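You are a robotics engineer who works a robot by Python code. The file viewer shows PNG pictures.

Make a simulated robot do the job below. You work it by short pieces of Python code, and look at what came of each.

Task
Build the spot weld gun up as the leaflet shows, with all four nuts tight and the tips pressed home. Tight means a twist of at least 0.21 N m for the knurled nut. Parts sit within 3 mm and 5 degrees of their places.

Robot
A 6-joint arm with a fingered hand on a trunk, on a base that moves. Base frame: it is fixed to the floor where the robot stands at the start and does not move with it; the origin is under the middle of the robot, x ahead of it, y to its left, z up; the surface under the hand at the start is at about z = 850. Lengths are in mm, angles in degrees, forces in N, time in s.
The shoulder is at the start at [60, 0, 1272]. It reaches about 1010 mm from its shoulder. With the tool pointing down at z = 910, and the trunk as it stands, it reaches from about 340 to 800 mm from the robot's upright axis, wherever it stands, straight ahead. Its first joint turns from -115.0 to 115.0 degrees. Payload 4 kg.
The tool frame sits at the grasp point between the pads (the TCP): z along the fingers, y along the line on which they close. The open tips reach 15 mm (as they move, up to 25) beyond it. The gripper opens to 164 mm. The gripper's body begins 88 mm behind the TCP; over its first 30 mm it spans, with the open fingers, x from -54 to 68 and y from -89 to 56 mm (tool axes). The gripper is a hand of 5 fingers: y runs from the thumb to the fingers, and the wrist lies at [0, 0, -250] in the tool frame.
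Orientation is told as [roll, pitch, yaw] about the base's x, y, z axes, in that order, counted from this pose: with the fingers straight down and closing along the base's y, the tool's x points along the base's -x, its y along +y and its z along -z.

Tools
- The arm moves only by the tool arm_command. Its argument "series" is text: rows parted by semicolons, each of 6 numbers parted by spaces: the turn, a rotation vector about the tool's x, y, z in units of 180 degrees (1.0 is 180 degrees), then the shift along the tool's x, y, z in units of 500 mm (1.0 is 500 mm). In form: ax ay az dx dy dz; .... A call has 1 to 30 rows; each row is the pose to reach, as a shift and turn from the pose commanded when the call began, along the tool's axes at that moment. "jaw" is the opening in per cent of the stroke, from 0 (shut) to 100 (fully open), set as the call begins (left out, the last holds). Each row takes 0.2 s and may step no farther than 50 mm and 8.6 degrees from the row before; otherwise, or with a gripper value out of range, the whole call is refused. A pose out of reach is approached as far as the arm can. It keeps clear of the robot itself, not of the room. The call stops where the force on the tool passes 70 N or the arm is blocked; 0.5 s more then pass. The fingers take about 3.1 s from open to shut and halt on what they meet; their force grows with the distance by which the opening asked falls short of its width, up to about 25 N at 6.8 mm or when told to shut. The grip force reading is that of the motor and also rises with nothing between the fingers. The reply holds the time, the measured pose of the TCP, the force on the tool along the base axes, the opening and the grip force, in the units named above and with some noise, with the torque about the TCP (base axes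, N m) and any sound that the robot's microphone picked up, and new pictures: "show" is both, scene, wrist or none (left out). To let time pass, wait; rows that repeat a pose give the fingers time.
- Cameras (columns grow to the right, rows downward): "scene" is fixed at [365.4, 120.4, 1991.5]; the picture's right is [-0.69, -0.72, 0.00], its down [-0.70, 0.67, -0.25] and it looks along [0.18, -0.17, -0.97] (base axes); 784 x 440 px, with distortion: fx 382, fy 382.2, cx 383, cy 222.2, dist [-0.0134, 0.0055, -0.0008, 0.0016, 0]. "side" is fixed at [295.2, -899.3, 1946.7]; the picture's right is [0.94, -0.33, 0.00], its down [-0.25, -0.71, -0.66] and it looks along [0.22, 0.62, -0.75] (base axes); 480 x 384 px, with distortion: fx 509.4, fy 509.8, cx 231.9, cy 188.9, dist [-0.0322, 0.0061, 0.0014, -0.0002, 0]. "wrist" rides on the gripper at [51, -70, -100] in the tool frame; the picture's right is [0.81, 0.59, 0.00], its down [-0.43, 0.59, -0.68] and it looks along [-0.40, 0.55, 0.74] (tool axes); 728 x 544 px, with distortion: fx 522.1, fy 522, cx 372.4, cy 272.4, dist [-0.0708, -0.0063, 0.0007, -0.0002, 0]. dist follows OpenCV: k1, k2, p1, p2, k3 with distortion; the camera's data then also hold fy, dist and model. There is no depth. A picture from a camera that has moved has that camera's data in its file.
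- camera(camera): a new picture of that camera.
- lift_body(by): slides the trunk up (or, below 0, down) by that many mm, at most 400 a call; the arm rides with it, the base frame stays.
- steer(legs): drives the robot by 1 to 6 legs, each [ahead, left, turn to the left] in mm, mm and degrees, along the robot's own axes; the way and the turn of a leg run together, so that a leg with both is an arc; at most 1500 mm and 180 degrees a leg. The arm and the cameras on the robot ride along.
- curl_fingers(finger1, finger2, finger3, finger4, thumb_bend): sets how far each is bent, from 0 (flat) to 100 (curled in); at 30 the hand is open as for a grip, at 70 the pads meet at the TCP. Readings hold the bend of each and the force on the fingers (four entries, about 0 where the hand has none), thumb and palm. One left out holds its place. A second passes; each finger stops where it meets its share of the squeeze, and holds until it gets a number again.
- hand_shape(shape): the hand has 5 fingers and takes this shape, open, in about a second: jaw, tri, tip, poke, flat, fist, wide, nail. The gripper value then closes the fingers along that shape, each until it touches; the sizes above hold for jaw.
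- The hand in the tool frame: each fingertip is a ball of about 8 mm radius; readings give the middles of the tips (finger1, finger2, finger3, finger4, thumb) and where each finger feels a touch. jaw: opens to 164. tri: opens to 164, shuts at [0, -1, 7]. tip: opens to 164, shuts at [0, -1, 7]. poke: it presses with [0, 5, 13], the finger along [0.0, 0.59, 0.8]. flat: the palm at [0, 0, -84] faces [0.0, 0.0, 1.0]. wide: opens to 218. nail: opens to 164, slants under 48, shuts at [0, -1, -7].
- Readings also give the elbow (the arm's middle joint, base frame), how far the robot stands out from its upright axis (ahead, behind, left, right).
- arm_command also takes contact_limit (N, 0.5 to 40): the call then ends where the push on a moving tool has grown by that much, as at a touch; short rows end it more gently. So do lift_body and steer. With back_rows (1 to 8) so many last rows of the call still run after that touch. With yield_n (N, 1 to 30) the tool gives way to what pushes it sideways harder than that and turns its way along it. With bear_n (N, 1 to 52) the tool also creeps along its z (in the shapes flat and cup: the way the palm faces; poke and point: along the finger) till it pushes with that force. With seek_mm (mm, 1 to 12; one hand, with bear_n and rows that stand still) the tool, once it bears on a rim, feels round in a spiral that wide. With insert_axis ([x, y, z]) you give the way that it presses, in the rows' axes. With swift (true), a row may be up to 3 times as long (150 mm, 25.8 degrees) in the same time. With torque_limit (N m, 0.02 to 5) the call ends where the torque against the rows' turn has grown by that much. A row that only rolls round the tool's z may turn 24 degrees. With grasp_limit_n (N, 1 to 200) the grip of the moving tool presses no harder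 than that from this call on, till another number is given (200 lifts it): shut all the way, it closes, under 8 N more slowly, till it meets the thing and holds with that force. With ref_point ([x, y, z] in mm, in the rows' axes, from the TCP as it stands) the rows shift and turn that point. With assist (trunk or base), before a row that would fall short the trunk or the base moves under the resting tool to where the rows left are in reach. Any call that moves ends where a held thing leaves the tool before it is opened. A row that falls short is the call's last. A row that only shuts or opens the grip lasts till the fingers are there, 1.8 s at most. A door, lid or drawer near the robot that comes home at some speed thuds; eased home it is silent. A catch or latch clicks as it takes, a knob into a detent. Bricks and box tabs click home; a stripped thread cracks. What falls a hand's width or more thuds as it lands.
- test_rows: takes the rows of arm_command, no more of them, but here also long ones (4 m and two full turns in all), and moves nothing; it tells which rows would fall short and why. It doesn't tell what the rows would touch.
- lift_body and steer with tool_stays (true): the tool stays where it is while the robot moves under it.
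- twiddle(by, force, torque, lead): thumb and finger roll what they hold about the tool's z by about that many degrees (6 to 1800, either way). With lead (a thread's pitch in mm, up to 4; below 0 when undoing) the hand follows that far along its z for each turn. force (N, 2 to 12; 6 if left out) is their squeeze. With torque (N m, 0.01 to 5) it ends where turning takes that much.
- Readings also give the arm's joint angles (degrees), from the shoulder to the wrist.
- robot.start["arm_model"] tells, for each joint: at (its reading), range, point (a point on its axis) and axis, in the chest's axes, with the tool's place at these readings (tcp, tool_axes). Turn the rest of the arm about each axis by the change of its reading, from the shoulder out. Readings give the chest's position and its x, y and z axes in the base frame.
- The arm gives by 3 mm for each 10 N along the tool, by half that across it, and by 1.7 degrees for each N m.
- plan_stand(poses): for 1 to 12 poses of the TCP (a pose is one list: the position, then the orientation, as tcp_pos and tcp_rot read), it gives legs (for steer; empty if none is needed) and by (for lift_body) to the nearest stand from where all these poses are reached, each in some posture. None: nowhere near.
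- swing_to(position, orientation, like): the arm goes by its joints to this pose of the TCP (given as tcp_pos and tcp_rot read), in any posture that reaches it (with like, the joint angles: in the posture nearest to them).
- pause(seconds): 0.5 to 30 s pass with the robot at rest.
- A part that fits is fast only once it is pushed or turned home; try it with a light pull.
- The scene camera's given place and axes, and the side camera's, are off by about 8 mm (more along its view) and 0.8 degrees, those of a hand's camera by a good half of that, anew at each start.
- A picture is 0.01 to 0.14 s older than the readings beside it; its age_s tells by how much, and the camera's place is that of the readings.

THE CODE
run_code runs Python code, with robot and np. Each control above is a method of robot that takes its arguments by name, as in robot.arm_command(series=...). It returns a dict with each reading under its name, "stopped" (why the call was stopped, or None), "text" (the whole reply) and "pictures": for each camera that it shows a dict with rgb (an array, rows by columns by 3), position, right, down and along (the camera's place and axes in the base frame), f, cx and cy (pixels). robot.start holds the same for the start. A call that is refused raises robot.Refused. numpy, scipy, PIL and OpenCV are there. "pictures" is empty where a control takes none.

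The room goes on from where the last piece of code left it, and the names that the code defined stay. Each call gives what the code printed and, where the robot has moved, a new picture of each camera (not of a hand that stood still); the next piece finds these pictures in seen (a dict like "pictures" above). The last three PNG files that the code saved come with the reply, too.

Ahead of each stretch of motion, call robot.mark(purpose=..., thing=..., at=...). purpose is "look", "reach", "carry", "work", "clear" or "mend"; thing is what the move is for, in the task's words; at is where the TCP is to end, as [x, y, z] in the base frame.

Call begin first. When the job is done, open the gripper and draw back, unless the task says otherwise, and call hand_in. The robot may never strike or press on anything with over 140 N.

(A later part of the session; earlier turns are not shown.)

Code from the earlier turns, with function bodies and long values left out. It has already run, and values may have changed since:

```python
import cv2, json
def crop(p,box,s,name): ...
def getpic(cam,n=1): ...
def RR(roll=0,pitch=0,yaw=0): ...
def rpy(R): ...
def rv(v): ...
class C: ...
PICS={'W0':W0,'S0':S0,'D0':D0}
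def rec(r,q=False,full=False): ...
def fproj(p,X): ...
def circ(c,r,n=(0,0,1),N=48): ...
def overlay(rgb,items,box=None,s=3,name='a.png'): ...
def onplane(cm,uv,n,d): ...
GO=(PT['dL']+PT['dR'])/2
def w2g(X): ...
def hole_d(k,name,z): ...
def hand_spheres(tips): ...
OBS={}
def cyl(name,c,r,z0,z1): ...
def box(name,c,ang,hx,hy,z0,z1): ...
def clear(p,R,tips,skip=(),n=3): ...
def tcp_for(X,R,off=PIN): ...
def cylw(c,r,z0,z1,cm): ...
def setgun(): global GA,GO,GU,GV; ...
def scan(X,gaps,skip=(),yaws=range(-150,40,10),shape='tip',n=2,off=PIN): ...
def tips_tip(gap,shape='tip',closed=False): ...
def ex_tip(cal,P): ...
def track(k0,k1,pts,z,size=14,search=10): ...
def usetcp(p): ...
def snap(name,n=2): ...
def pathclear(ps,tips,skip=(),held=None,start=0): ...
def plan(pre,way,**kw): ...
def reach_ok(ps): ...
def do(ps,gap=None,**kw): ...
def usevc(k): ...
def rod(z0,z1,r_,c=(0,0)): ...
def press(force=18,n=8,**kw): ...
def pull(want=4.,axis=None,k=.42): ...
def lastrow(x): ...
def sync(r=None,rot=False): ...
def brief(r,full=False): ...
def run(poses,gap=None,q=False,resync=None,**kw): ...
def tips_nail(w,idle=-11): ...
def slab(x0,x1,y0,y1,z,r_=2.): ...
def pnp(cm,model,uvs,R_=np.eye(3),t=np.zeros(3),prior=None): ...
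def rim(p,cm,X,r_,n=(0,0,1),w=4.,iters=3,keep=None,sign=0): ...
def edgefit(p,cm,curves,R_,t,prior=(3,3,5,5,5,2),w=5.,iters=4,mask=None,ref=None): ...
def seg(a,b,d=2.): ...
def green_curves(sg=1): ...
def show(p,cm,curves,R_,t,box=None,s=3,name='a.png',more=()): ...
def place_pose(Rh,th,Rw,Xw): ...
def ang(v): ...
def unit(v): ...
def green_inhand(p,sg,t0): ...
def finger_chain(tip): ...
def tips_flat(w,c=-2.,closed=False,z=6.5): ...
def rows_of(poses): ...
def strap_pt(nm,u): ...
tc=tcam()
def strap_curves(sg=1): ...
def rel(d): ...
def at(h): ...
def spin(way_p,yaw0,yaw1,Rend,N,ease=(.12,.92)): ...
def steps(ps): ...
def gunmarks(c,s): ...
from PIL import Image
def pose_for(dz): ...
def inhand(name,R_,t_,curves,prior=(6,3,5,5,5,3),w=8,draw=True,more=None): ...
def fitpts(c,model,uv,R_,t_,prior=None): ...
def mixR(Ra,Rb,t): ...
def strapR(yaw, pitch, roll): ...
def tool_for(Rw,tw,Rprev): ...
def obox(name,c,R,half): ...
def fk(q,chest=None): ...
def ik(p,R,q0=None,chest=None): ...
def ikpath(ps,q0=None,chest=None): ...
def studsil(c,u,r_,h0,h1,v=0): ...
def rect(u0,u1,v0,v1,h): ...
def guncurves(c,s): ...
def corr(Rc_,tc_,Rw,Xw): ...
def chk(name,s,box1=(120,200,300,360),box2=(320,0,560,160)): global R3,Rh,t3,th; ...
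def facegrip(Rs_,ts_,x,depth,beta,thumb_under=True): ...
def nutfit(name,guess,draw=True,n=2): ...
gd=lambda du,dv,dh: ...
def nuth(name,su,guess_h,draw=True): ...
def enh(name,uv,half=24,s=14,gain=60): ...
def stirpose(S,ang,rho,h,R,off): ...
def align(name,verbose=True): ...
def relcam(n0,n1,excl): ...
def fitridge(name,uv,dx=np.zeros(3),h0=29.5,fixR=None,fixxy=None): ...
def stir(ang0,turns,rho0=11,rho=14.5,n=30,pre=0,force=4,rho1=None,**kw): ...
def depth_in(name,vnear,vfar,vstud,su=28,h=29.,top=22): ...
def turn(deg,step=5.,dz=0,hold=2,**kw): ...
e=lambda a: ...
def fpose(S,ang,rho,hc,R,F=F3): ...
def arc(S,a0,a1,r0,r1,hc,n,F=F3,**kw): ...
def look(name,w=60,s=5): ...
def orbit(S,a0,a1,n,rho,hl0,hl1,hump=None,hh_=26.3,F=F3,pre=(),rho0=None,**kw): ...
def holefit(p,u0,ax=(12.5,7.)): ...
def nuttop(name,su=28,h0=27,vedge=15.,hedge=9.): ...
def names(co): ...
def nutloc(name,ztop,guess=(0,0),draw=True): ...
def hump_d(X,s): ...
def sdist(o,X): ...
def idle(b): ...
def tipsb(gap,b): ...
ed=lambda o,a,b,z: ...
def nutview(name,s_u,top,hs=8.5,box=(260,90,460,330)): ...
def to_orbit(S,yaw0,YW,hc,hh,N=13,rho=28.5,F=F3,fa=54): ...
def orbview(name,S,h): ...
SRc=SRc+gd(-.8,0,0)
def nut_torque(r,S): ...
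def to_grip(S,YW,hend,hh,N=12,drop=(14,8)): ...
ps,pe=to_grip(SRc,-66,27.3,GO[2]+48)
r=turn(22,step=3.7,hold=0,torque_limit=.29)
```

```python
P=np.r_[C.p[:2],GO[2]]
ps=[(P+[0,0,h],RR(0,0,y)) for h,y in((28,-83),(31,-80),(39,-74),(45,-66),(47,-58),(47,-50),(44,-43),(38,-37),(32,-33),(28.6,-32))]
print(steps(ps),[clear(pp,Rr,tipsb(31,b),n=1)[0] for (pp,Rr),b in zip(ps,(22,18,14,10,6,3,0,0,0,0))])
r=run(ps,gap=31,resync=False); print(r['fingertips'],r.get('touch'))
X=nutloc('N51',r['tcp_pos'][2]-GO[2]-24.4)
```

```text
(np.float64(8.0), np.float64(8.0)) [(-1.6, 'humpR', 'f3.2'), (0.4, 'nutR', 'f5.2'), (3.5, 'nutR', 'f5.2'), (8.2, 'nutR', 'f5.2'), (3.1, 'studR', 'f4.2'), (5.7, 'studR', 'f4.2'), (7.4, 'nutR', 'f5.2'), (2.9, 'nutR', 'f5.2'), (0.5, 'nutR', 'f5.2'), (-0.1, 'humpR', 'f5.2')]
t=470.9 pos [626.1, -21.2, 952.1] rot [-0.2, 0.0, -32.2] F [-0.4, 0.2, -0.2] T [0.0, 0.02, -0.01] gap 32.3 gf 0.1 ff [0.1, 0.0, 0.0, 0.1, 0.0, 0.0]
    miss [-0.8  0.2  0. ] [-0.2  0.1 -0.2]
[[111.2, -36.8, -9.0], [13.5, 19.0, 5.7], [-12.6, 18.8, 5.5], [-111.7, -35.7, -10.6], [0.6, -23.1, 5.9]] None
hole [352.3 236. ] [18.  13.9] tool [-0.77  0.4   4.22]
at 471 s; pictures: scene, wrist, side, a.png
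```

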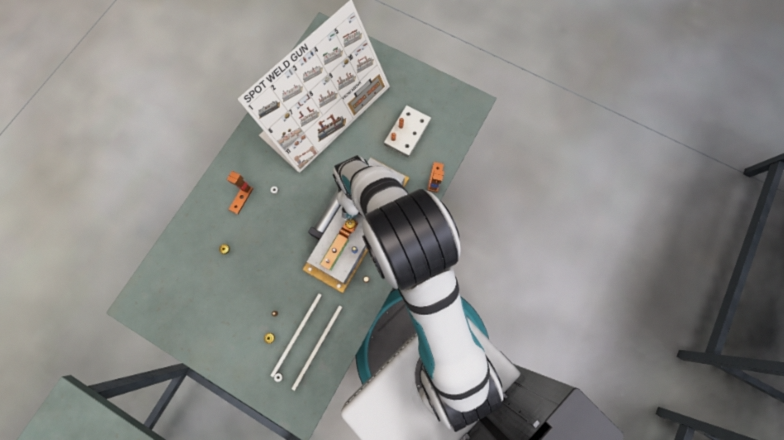

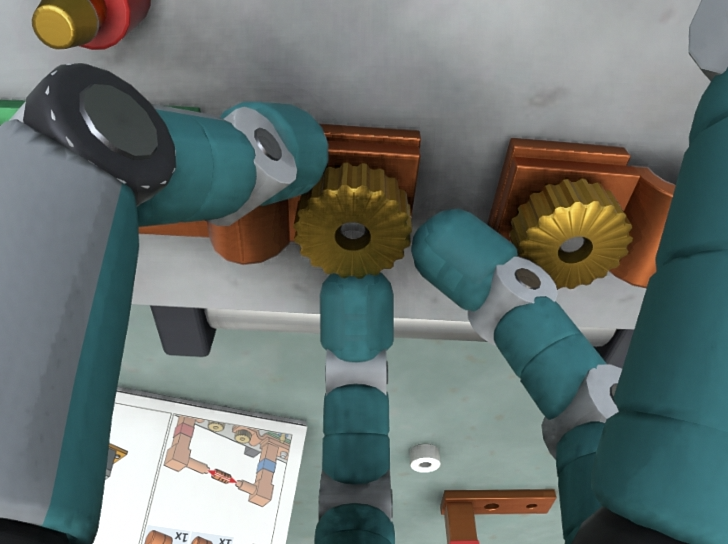

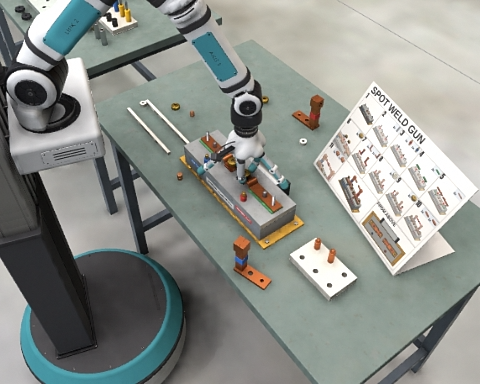

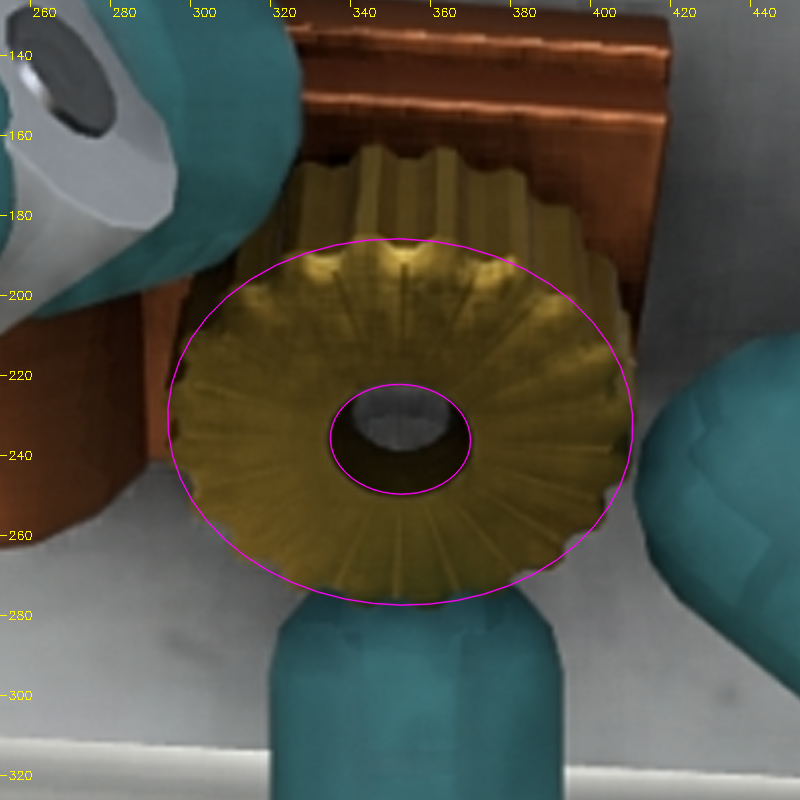

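```python
p1=rel([-.6,.5,.7]); R=C.R
ps=[(C.p+(p1-C.p)*f,R) for f in(.35,.7,1)]+[(p1,rv([0,0,-3.8*(i+1)])@R) for i in range(11)]
r=run(ps,gap=0,grasp_limit_n=25,torque_limit=.26,resync=False); print(r['fingertips'],r['bend'])
p=snap('N52',2)
Image.fromarray(np.hstack([overlay(PICS[k]['rgb'],[],(260,130,460,330),3.5,None) for k in('N51','N52')])).save('a.png')
```

```text
t=473.9 pos [626.2, -20.3, 951.4] rot [-0.3, -0.2, -51.4] F [0.2, -0.6, 0.5] T [-0.02, -0.03, 0.17] gap 25.4 gf 25.5 ff [0.0, 13.1, 13.5, 1.8, 21.5, 0.0]
   STOPPED: stopped in row 10: the torque grew by the amount asked; the commanded pose is now the measured one
    touch : [None, [7.5, 11.1, 5.5], [-6.7, 10.6, 5.4], [-85.2, -29.7, 4.5], [0.7, -13.4, 4.7]]
    miss [-1.5  1.   0. ] [-0.3  0.2 22.4]
[[100.3, -32.8, -0.2], [11.0, 14.1, 4.5], [-10.4, 15.2, 4.8], [-91.9, -28.3, 3.7], [-0.3, -17.9, 5.2]] [17.0, 66.0, 66.0, 25.0, 64.0]
at 474 s; pictures: scene, wrist, side, a.png
```

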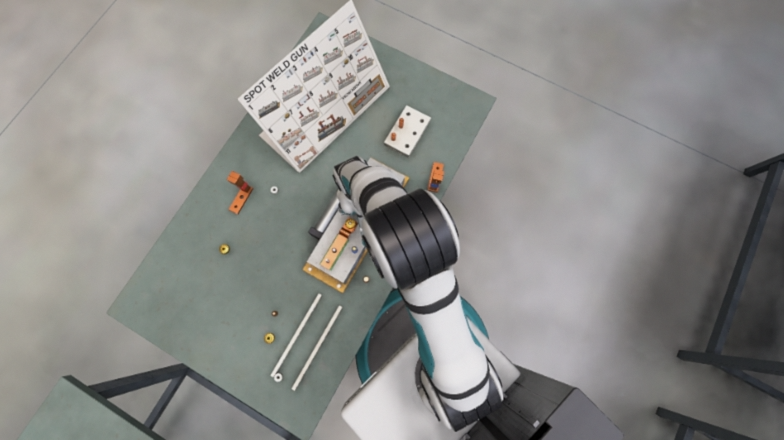

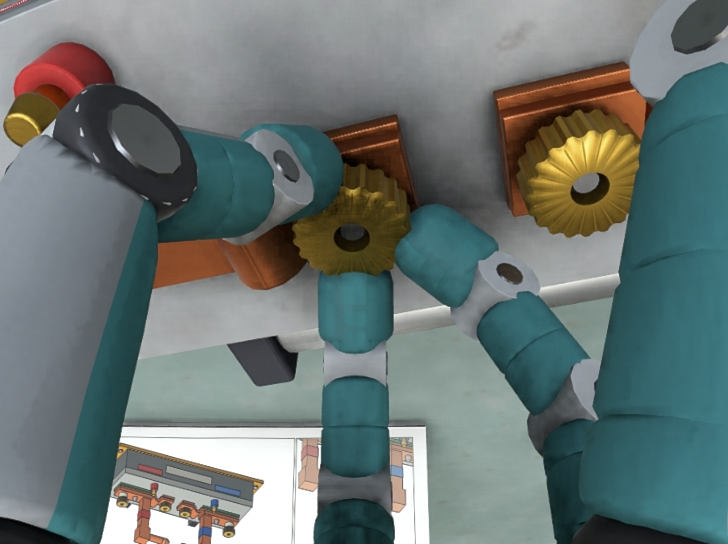

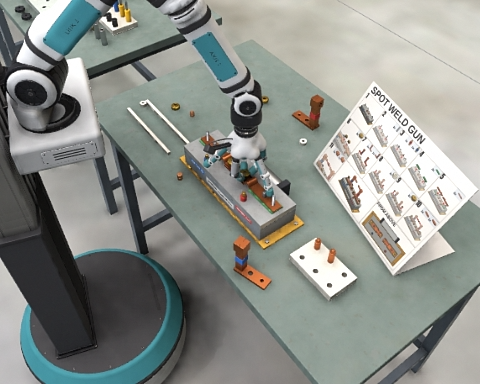

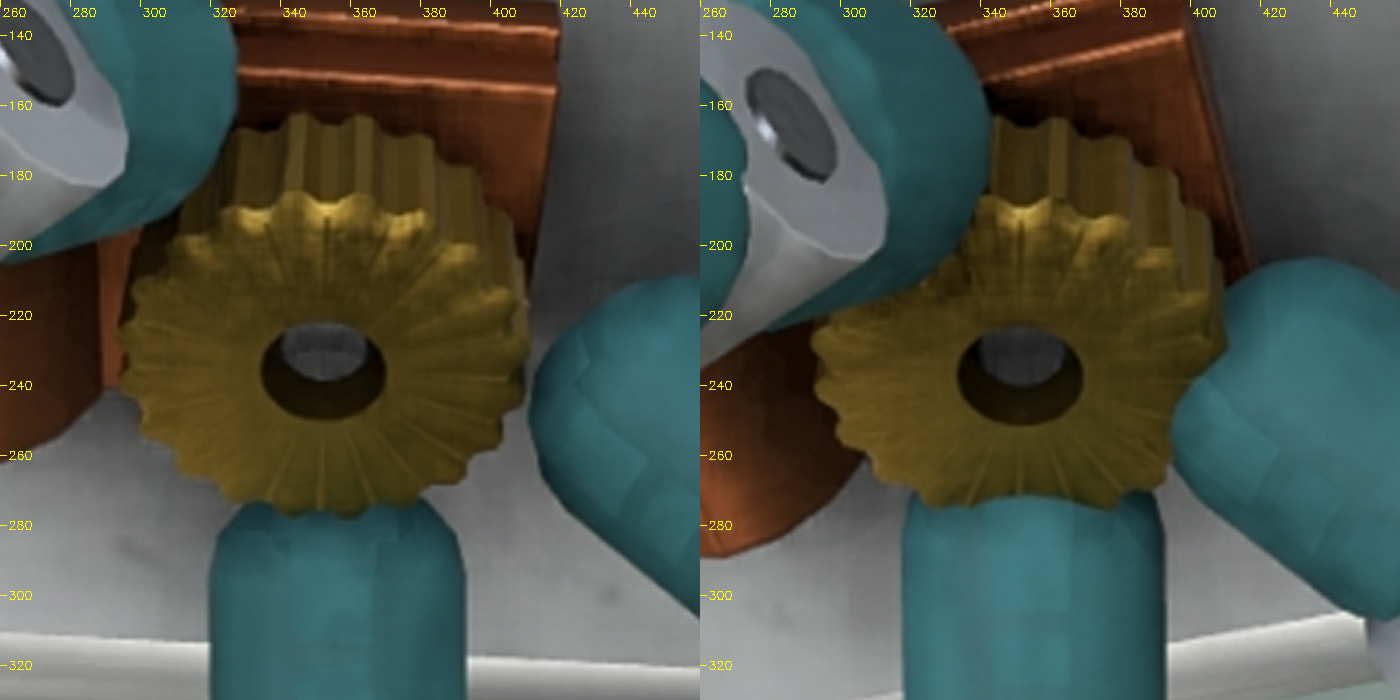

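```python
def studdepth(name,guess,ztop):
    """depth of the stud's top in the bore, from the far edge of its bright end face"""
    p=PICS[name]; el=fproj(tc,circ(np.array([guess[0],guess[1],ztop]),4.3)); uv,ax=holefit(p,el.mean(0),np.ptp(el,axis=0)/2)
    X=onplane(tc,uv,np.array([0,0,1.]),ztop); g=cv2.GaussianBlur(p['rgb'][...,2].astype('f4'),(0,0),.5)
    d=X-np.array(tc['position']); a0=np.arctan2(d[1],d[0]); t=a0+np.linspace(-.9,.9,21); E=np.c_[np.cos(t),np.sin(t),0*t]
    sm=lambda Q:cv2.remap(g,Q[:,0].astype('f4')[None],Q[:,1].astype('f4')[None],cv2.INTER_LINEAR)[0]
    ds=np.arange(-1,9,.02); sc=[np.mean(sm(fproj(tc,X+[0,0,x]+E*2.75))-sm(fproj(tc,X+[0,0,x]+E*3.25))) for x in ds]
    return round(float(ds[np.argmax(sc)]),2),uv.round(1)
snap('N52',6)
for k,z in(('N33',11.6),('N34',2.8),('N35',2.8),('N48',10.7),('N49',2.6),('N50',2.8),('N51',4.2),('N52',3.4)): print(k,studdepth(k,(0,0),z))
```

```text
N33 (2.64, array([352.3, 218. ]))
N34 (2.6, array([352.6, 240.4]))
N35 (2.58, array([355.6, 240.4]))
N48 (2.84, array([353.8, 217.2]))
N49 (2.74, array([350.6, 242.6]))
N50 (2.8, array([352.6, 241.6]))
N51 (2.76, array([352.3, 236. ]))
N52 (2.62, array([351.3, 237.2]))
at 474 s; pictures: none, as the robot has not moved
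```

```python
sync(rot=True); P=np.r_[p1[:2]*.5+C.p[:2]*.5,GO[2]+27.8]
r=run([(P+[0,0,.5],RR(0,0,-47)),(P+[0,0,1.2],RR(0,0,-41)),(P+[0,0,1.2],RR(0,0,-34)),(P+[0,0,.8],RR(0,0,-28))],gap=31,resync=False); print(r.get('touch'))
X=nutloc('N53',r['tcp_pos'][2]-GO[2]-24.4,draw=False)
p1=rel([X[0]*.7,(X[1]+.3)*.7,1.]); R=C.R
ps=[(C.p+(p1-C.p)*f,R) for f in(.3,.6,.85,1)]+[(p1,rv([0,0,-2.9*(i+1)])@R) for i in range(7)]
r=run(ps,gap=0,grasp_limit_n=25,torque_limit=.27,resync=False); print(r['fingertips'],r['bend'])
p=snap('N54',4); print(studdepth('N54',(0,0),3.2))
Image.fromarray(np.hstack([overlay(PICS[k]['rgb'],[],(260,130,460,330),3.5,None) for k in('N53','N54')])).save('a.png')
```

```text
t=475.0 pos [626.7, -21.2, 951.7] rot [-0.1, -0.1, -28.4] F [-0.5, 0.7, 1.1] T [-0.04, -0.02, -0.02] gap 31.9 gf 0.0 ff [0.0, 0.5, 0.4, 0.0, 1.6, 0.1]
    touch : [None, [8.8, 10.3, 4.8], [-8.8, 10.7, 4.6], None, [-3.0, -19.9, 8.2]]
    miss [-0.3 -0.4 -0.4] [-0.1 -0.  -0.4]
[None, [8.8, 10.3, 4.8], [-8.8, 10.7, 4.6], None, [-3.0, -19.9, 8.2]]
hole [354.7 234. ] [17.9 14.2] tool [0.29 0.   3.82]
t=477.6 pos [627.3, -21.7, 950.3] rot [-0.1, 0.0, -48.6] F [-0.3, 0.7, 0.0] T [0.01, 0.0, 0.13] gap 29.5 gf 24.8 ff [0.1, 10.7, 12.9, 0.0, 18.1, 0.1]
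    touch : [None, [8.9, 8.7, 3.6], [-6.9, 10.5, 5.4], None, [-0.9, -14.0, 4.4]]
    miss [ 0.4 -1.2 -0.8] [-0.1  0.1 -0.3]
[[89.3, -28.5, 5.2], [11.8, 13.8, 3.8], [-10.9, 16.9, 4.3], [-91.7, -30.4, 4.0], [0.2, -19.2, 3.8]] [27.0, 66.0, 66.0, 25.0, 63.0]
(2.64, array([352.9, 234.9]))
at 478 s; pictures: scene, wrist, side, a.png
```

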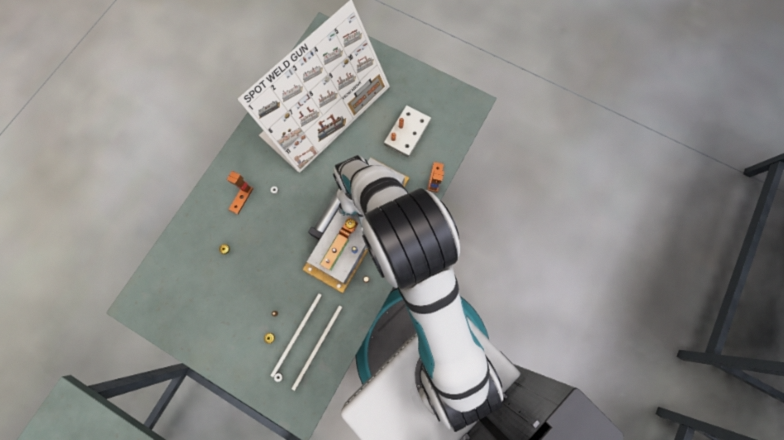

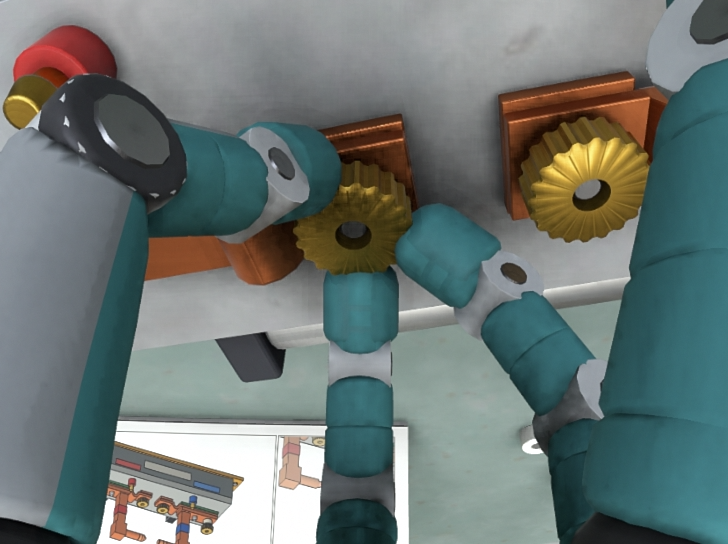

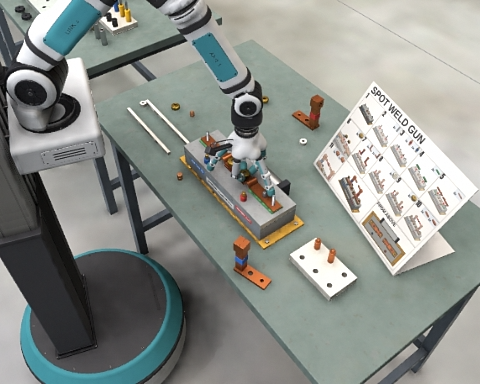

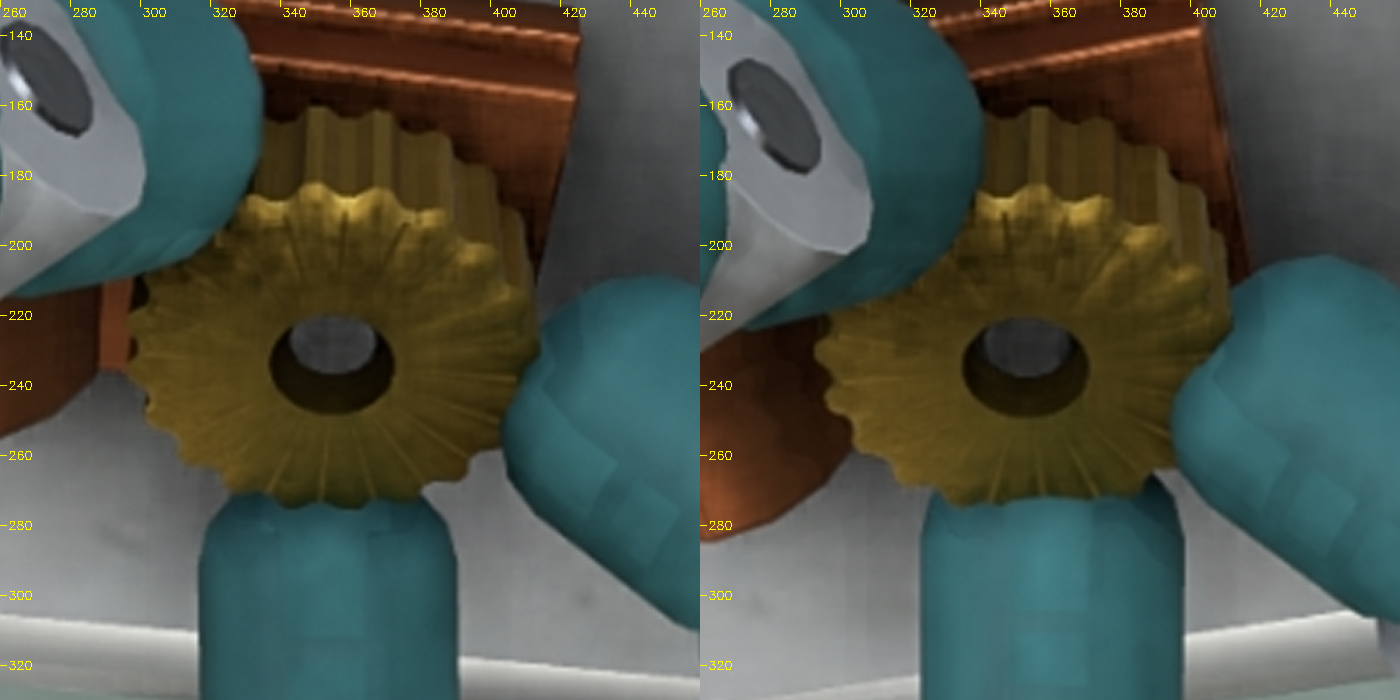

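```python
def tilted(yaw,tilt,tdir):
    """upright hand at this yaw, with the side at tool azimuth tdir raised by tilt degrees"""
    R=RR(0,0,yaw); d=R@np.array([np.cos(np.radians(tdir)),np.sin(np.radians(tdir)),0]); return rv(np.cross(d,[0,0,1.])*tilt)@R
CP=np.array([0,-.3,6.3]); S2=np.r_[(C.p+C.R@np.array([0,0,0]))[:2],GO[2]]; print(w2g(S2))
for yaw in range(-32,-82,-4):
    R=tilted(yaw,7,198); P=S2+[0,0,19.8]-R@CP
    print(yaw,[clear(P,R,tipsb(g,b),skip=('nutR','strapR','padR'),n=1)[0] for g,b in((36,0),(23,15),(23,22),(23,30))],((P+np.array(tipsb(23,30))@R.T)[:,2]-GO[2]).round(1))
```

```text
[-27.3    0.79   0.  ]
-32 [(-3.3, 'nutL', 'f2.2'), (0.5, 'nutL', 'f2.1'), (0.5, 'nutL', 'f2.1'), (0.5, 'nutL', 'f2.1')] [11.9 17.7 20.3 32.4 20.3]
-36 [(-1.7, 'nutL', 'f2.2'), (1.6, 'nutL', 'f2.1'), (1.6, 'nutL', 'f2.1'), (1.6, 'nutL', 'f2.1')] [11.9 17.7 20.3 32.4 20.3]
-40 [(-0.1, 'nutL', 'f2.1'), (2.7, 'humpR', 'f5.2'), (2.7, 'humpR', 'f5.2'), (2.7, 'humpR', 'f5.2')] [11.9 17.7 20.3 32.4 20.3]
-44 [(2.1, 'nutL', 'f2.1'), (3.6, 'humpR', 'f5.2'), (3.6, 'humpR', 'f5.2'), (3.4, 'gun', 'f1.2')] [11.9 17.7 20.3 32.4 20.3]
-48 [(4.5, 'nutL', 'f2.1'), (4.7, 'humpR', 'f5.2'), (4.7, 'humpR', 'f5.2'), (1.2, 'dowR', 'f4.2')] [11.9 17.7 20.3 32.4 20.3]
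-52 [(0.8, 'studR', 'f4.2'), (5.8, 'humpR', 'f5.2'), (4.4, 'dowR', 'f4.2'), (-1.1, 'dowR', 'f4.2')] [11.9 17.7 20.3 32.4 20.3]
-56 [(-0.6, 'studR', 'f4.2'), (5.1, 'studR', 'f4.2'), (3.9, 'dowR', 'f4.2'), (-1.1, 'dowR', 'f4.2')] [11.9 17.7 20.3 32.4 20.3]
-60 [(0.8, 'fitL2', 'f1.2'), (3.9, 'fitL', 'f1.2'), (5.0, 'dowR', 'f4.2'), (-0.7, 'dowR', 'f4.2')] [11.9 17.7 20.3 32.4 20.3]
-64 [(-7.0, 'fitL2', 'f1.2'), (-0.7, 'fitL', 'f1.2'), (4.4, 'humpR', 'f3.2'), (2.6, 'dowR', 'f4.2')] [11.9 17.7 20.3 32.4 20.3]
-68 [(-11.0, 'fitL2', 'f1.2'), (-2.3, 'fitL', 'f1.2'), (3.3, 'humpR', 'f3.2'), (3.2, 'gun', 'f1.2')] [11.9 17.7 20.3 32.4 20.3]
-72 [(-3.4, 'fitL2', 'f1.2'), (-0.0, 'fitL', 'f1.2'), (2.2, 'humpR', 'f3.2'), (2.2, 'humpR', 'f3.2')] [11.9 17.7 20.3 32.4 20.3]
-76 [(0.7, 'humpR', 'f3.2'), (1.2, 'humpR', 'f3.2'), (1.2, 'humpR', 'f3.2'), (-1.7, 'humpL', 'f1.2')] [11.9 17.7 20.3 32.4 20.3]
-80 [(-0.7, 'humpR', 'f3.2'), (0.3, 'humpR', 'f3.2'), (-2.5, 'humpL', 'f1.2'), (-7.6, 'humpL', 'f1.2')] [11.9 17.7 20.3 32.4 20.3]
at 478 s; pictures: none, as the robot has not moved
```

```python
S2=np.r_[(p1+[-.2,.2,0])[:2],GO[2]]
def leanpose(yaw,t,hc,S=None): 
    R=tilted(yaw,t,198); return ((S2 if S is None else S)+[0,0,hc]-R@CP,R)
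ps=[leanpose(-46,0,22),leanpose(-45,1.5,24.5),leanpose(-43,4,27),leanpose(-41,6.5,27),leanpose(-39.5,8,24),leanpose(-39.5,8,21.5),leanpose(-39.5,8,20)]
r=run(ps,gap=35,resync=False); print(r.get('touch'),r['fingertips'])
r=run([(C.p,C.R)]*3,gap=0,grasp_limit_n=25,resync=False); print(r.get('touch'),r['bend'])
snap('N55',2)
ps=[leanpose(-39.5-3*(i+1),8,20) for i in range(10)]
r=run(ps,torque_limit=.27,resync=False); print(r['fingertips'],r['bend'])
snap('N56',2)
Image.fromarray(np.hstack([overlay(PICS[k]['rgb'],[],(260,130,460,330),3.5,None) for k in('N55','N56')])).save('a.png')
```

```text
t=479.4 pos [627.5, -20.6, 949.7] rot [-2.6, -7.8, -39.7] F [-0.4, 0.6, -0.6] T [0.0, 0.01, 0.0] gap 34.0 gf 0.1 ff [0.1, 0.0, 0.0, 0.0, 0.6, 0.0]
    touch : [None, None, None, None, [-2.2, -14.7, 4.3]]
    miss [ 1.1 -1.3 -0. ] [-0.2 -0.1 -0.4]
[None, None, None, None, [-2.2, -14.7, 4.3]] [[92.8, -29.9, 4.2], [13.1, 16.1, 4.3], [-12.2, 17.7, 5.8], [-95.0, -30.5, 3.4], [0.4, -21.9, 5.5]]
t=481.5 pos [625.6, -18.3, 949.3] rot [-2.3, -7.5, -39.5] F [0.4, 4.0, -0.4] T [0.17, -0.03, 0.08] gap 27.0 gf 24.9 ff [0.1, 13.0, 13.3, 0.0, 18.5, 0.1]
    mean force : [0.31, 1.96, 0.04]
    touch : [None, [6.5, 16.4, 15.0], [-7.6, 9.7, 6.2], None, [-0.9, -15.0, 4.8]]
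    miss [-0.8  1.  -0.4] [ 0.2 -0.  -0.1]
[None, [6.5, 16.4, 15.0], [-7.6, 9.7, 6.2], None, [-0.9, -15.0, 4.8]] [24.0, 65.0, 66.0, 22.0, 63.0]
t=483.7 pos [626.1, -15.6, 949.1] rot [-2.2, -7.3, -55.8] F [-1.5, 2.3, 0.1] T [0.07, 0.05, 0.28] gap 26.4 gf 24.5 ff [0.1, 15.7, 16.0, 0.8, 18.8, 0.0]
   STOPPED: stopped in row 7: the torque grew by the amount asked; the commanded pose is now the measured one
    touch : [None, [10.1, 12.6, 14.9], [-8.0, 9.4, 5.7], [-88.8, -29.2, 11.8], [-0.4, -14.4, 5.3]]
    miss [-0.8  3.7 -0.6] [ 0.4 -0.1 13.6]
[[88.9, -29.1, 4.6], [14.3, 12.8, 6.7], [-7.6, 15.1, 5.9], [-90.8, -28.8, 4.5], [0.1, -19.6, 5.1]] [27.0, 65.0, 66.0, 27.0, 63.0]
at 484 s; pictures: scene, wrist, side, a.png
```

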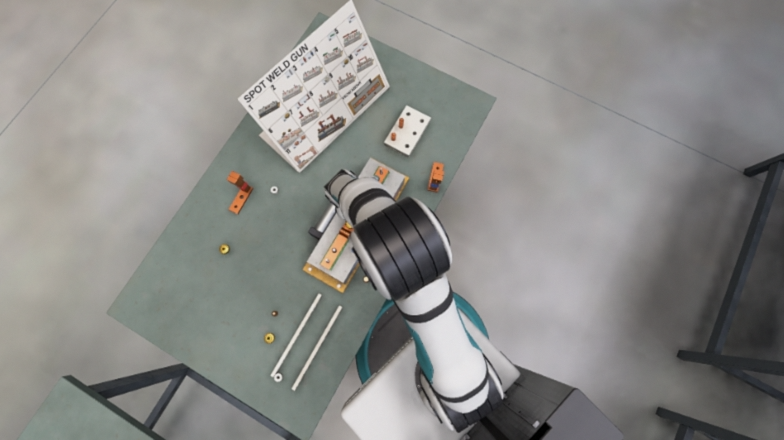

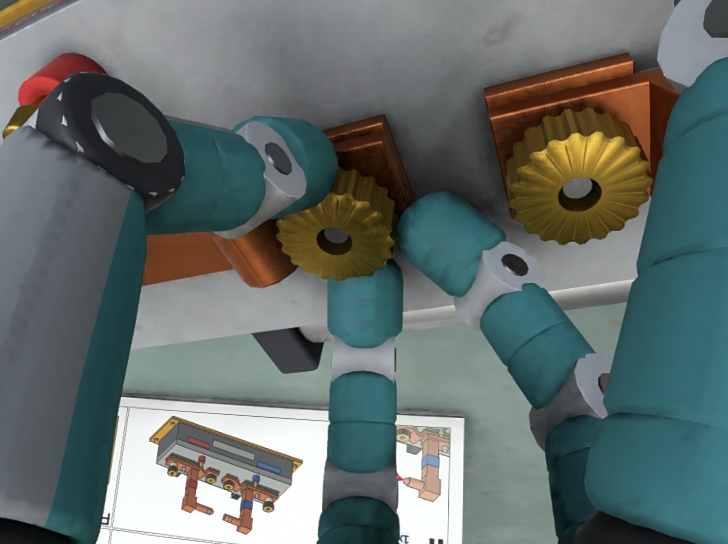

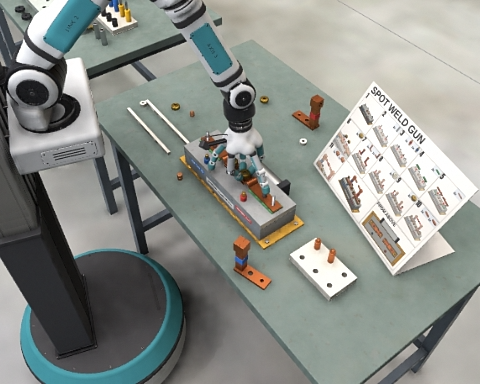

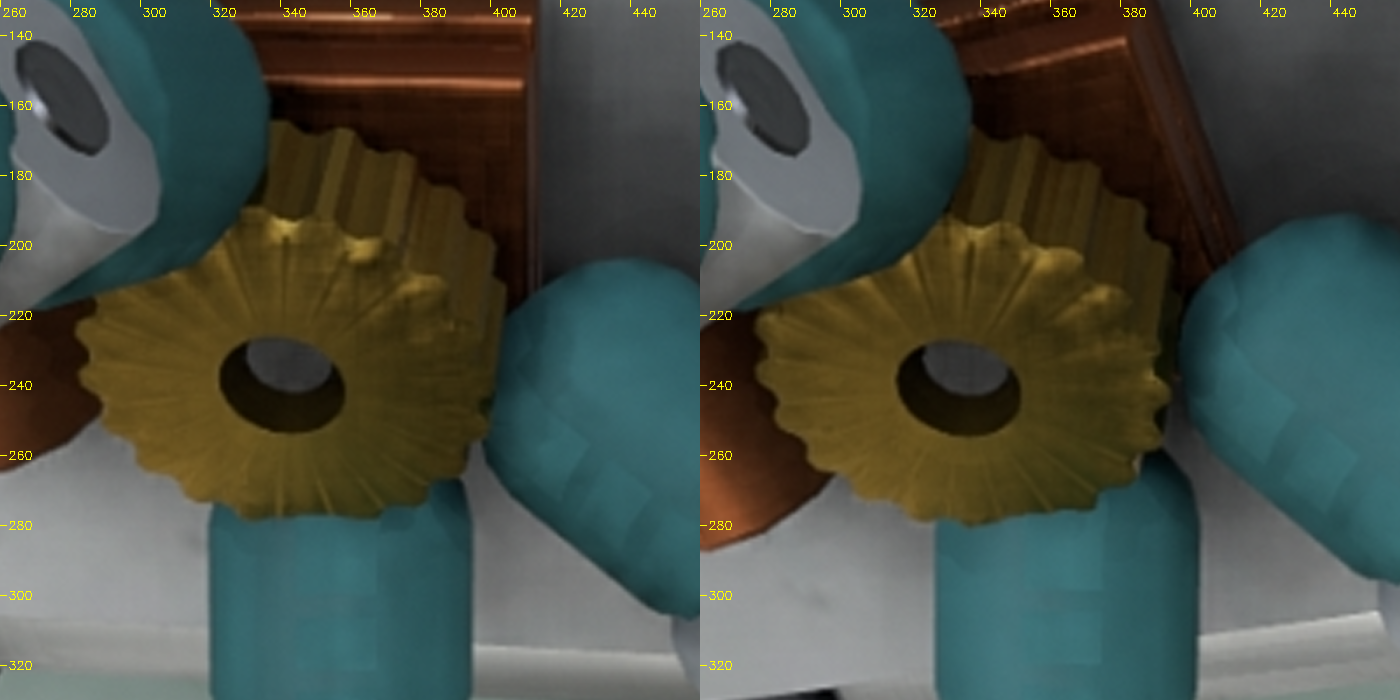

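```python
print(C.last['chest position'],C.last['joint angles'])
def chest_at(x,y,dz=0): 
    return np.array([x+1,y+2,1271.5+dz])
import itertools
print(robot.plan_stand(poses=[[936,186,950,0,0,-70]])['text'])
print(robot.plan_stand(poses=[[936,186,950,0,0,-70],[936,186,1050,0,0,-70],[626,-21,951,0,0,77]])['text'])
```

```text
[121.8, 120.4, 1271.7] [13.5, 34.3, 0.0, 118.9, -16.3, 23.7, -32.8]
legs: [[150.0, 0.0, 0.0]]
by: 0.0
legs: [[150.0, 0.0, 0.0]]
by: 0.0
at 484 s; pictures: scene, wrist, side
```

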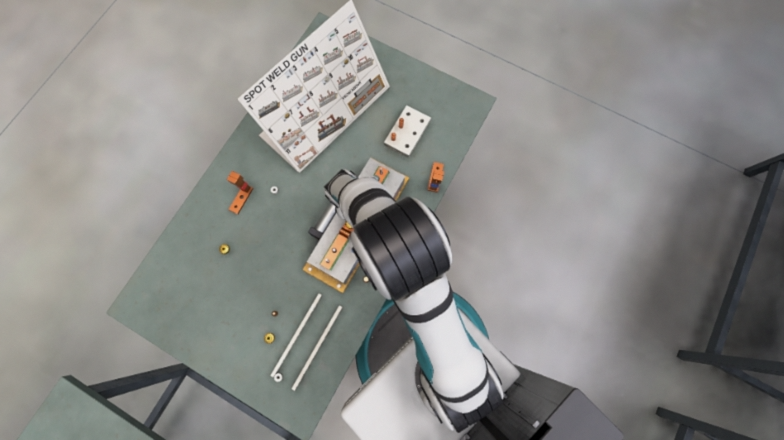

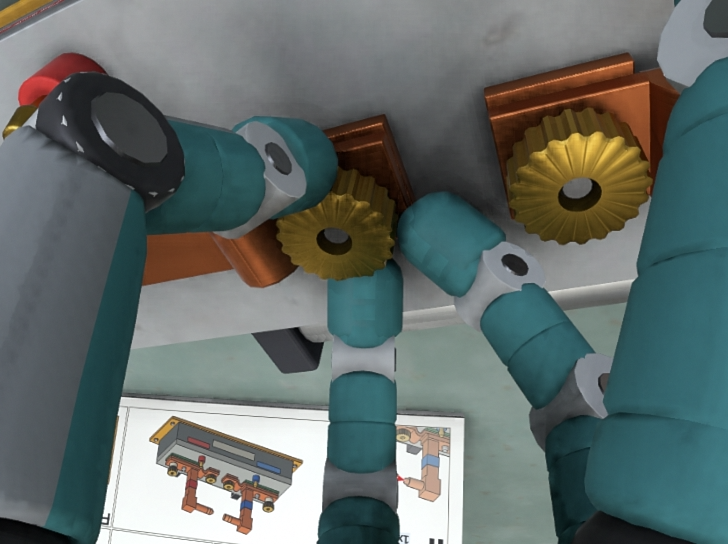

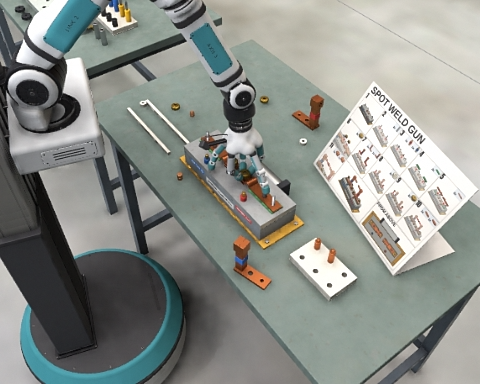

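```python
def ikb(p,R,bx,by,dz=0,j7=None):
    az=np.degrees(np.arctan2(p[1]-by,p[0]-bx)); yaw=rpy(R)[2]
    q0=[-az,45,0,95,0,40,(-90-yaw-az if j7 is None else j7)]
    q,er=ik(np.array(p,float),R,q0,(chest_at(bx,by,dz),np.eye(3))); return np.round(q[[0,1,3,4,5,6]]).astype(int).tolist(),round(er,1)
for bx,by in((121,118),(166,118),(166,-32),(185,-32),(200,-60)):
    print(bx,by,[ikb([936,186,950],RR(0,0,-70),bx,by,dz) for dz in(0,80)],ikb([936,186,1040],RR(0,0,-70),bx,by,80),ikb([626,-21,951],RR(0,0,75),bx,by)[0][-1])
pC=getpic('scene',4); crop(pC,(330,230,560,440),4.5,'a.png')
```

```text
121 118 [([-5, 89, 12, 0, 79, -15], np.float64(0.6)), ([-5, 95, 12, 0, 72, -15], np.float64(7.2))] ([-5, 88, 12, 0, 80, -15], np.float64(0.1)) -182
166 118 [([-5, 69, 51, 0, 61, -15], np.float64(0.0)), ([-5, 78, 45, 0, 57, -15], np.float64(0.0))] ([-5, 68, 51, 0, 61, -15], np.float64(0.0)) -184
166 -32 [([-17, 77, 34, 0, 69, -3], np.float64(0.0)), ([-17, 90, 21, 0, 69, -3], np.float64(0.0))] ([-17, 76, 35, 0, 69, -3], np.float64(0.0)) -163
185 -32 [([-17, 71, 46, 0, 63, -3], np.float64(0.0)), ([-17, 81, 38, 0, 60, -3], np.float64(0.0))] ([-17, 70, 46, 0, 64, -3], np.float64(0.0)) -163
200 -60 [([-20, 70, 48, 0, 62, 0], np.float64(0.0)), ([-20, 80, 42, 0, 59, 0], np.float64(0.0))] ([-20, 69, 49, 0, 62, 0], np.float64(0.0)) -159
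at 484 s; pictures: a.png
```

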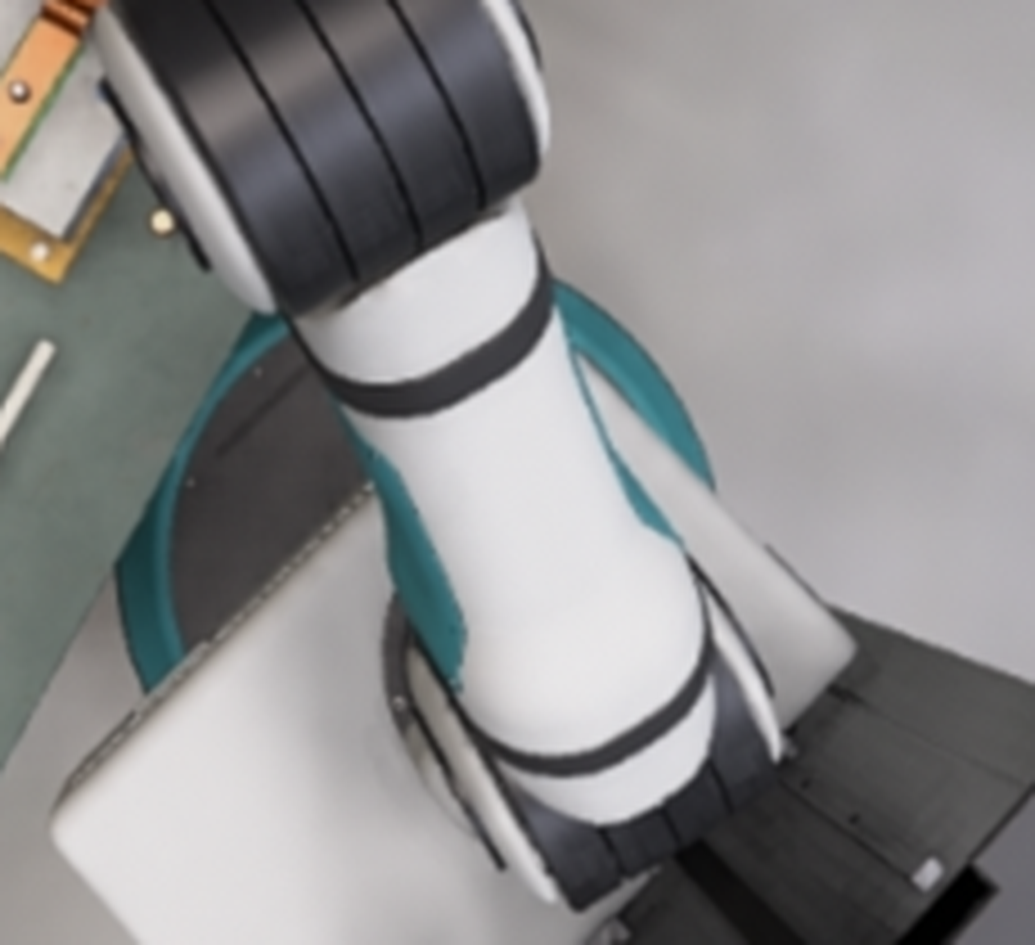

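```python
sync(rot=True)
robot.mark(purpose='mend',thing='knurled nut (right centre stud)',at=[float(x) for x in S2+[0,0,70]])
Rl=tilted(-50,8,198); R=RR(0,0,20); pe=S2+[0,0,72]
ps=plan([(C.p+[0,0,1],Rl),(C.p+[0,0,5],Rl),(C.p+[0,0,15],mixR(Rl,RR(0,0,-48),.5))],[(pe-[0,0,14],RR(0,0,-40)),(pe,R)],step=20,ang=8.2,r=10)
print(len(ps),steps(ps),pathclear(ps,tipsb(38,20),start=3))
r=do(ps,gap=38)
r=rec(robot.steer(legs=[[64,-150,0]],tool_stays=True)); print(r['robot x, y, heading'],r['joint angles']); sync(rot=True)
```

```text
13 (np.float64(10.0), np.float64(8.2)) [(7.6, 'nutR', 'f5.2', 3), (12.3, 'nutL', 'f2.2', 3), (38.0, 'humpR', 'f5.2', 11)]
t=486.8 pos [627.5, -23.1, 996.0] rot [0.2, 0.1, 19.3] F [0.4, 0.8, 0.2] T [0.0, -0.01, -0.01] gap 39.0 gf 0.1 ff [0.0, 0.1, 0.1, 0.1, 0.1, 0.0]
    miss [ 0.8 -2.8  0.5] [ 0.2  0.2 -0.7]
t=490.6 pos [626.6, -19.9, 995.2] rot [0.2, 0.1, 19.1] F [0.0, -0.1, 0.8] T [0.0, 0.01, 0.03] gap 39.0 gf 0.0 ff [0.0, 0.1, 0.1, 0.0, 0.0, 0.0]
[182.7, -29.3, 0.2] [-1.1, 20.8, 0.0, 131.8, 0.3, 27.4, -108.4]
at 491 s; pictures: scene, wrist, side
```

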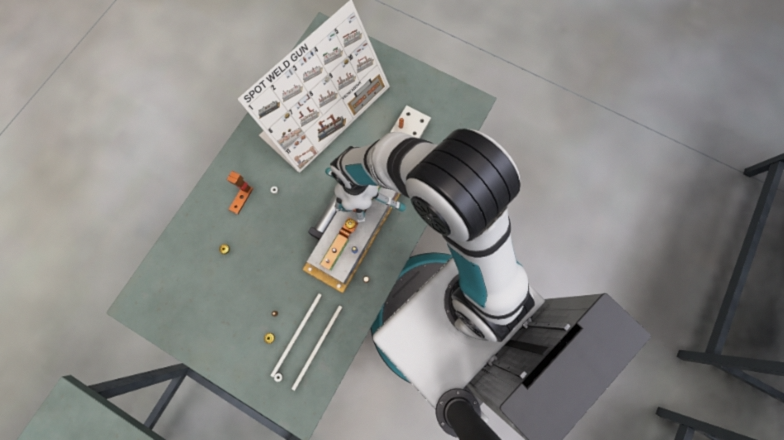

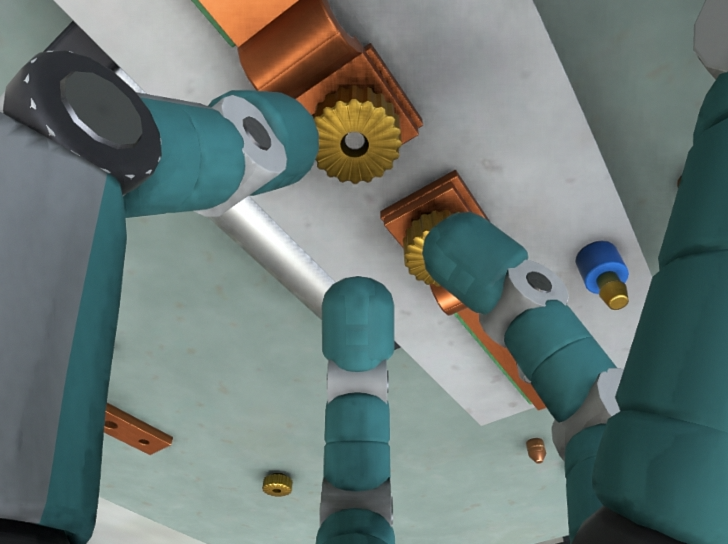

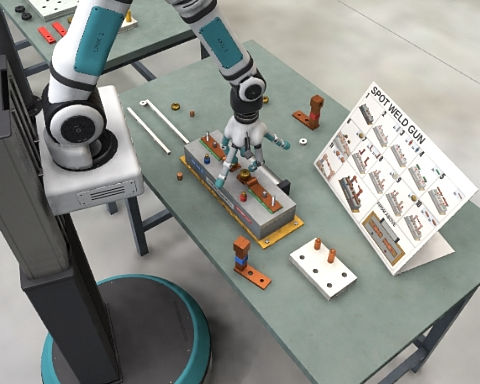

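```python
import inspect
print(C.p,rpy(C.R)); print(C.last['text'])
```

```text
[626.6 -19.9 995.2] [ 0.2  0.1 19.1]
t: 490.6
tcp_pos: [626.6, -19.9, 995.2]
tcp_rot: [0.2, 0.1, 19.1]
ft_force: [0.0, -0.1, 0.8]
torque: [0.0, 0.01, 0.03]
finger_gap: 39.0
gripper_force: 0.0
shape: tip
bend: [0.0, 61.0, 61.0, 0.0, 61.0]
finger forces: [0.0, 0.1, 0.1, 0.0, 0.0, 0.0]
fingertips: [[112.5, -35.6, -9.7], [16.0, 20.4, 5.9], [-15.4, 22.2, 6.4], [-110.7, -36.2, -10.3], [0.3, -26.7, 5.5]]
joint angles: [-1.1, 20.8, 0.0, 131.8, 0.3, 27.4, -108.4]
elbow: [404.5, -25.0, 1587.6]
trunk travel left (down, up): [-800.0, 190.0]
robot x, y, heading: [182.7, -29.3, 0.2]
stands out: [572.0, 332.0, 308.0, 308.0]
chest position: [184.2, -28.4, 1271.8]
chest axes: [[1.0, -0.0001, -0.0013], [0.0001, 1.0, -0.0006], [0.0013, 0.0006, 1.0]]
at 491 s; pictures: none, as the robot has not moved
```

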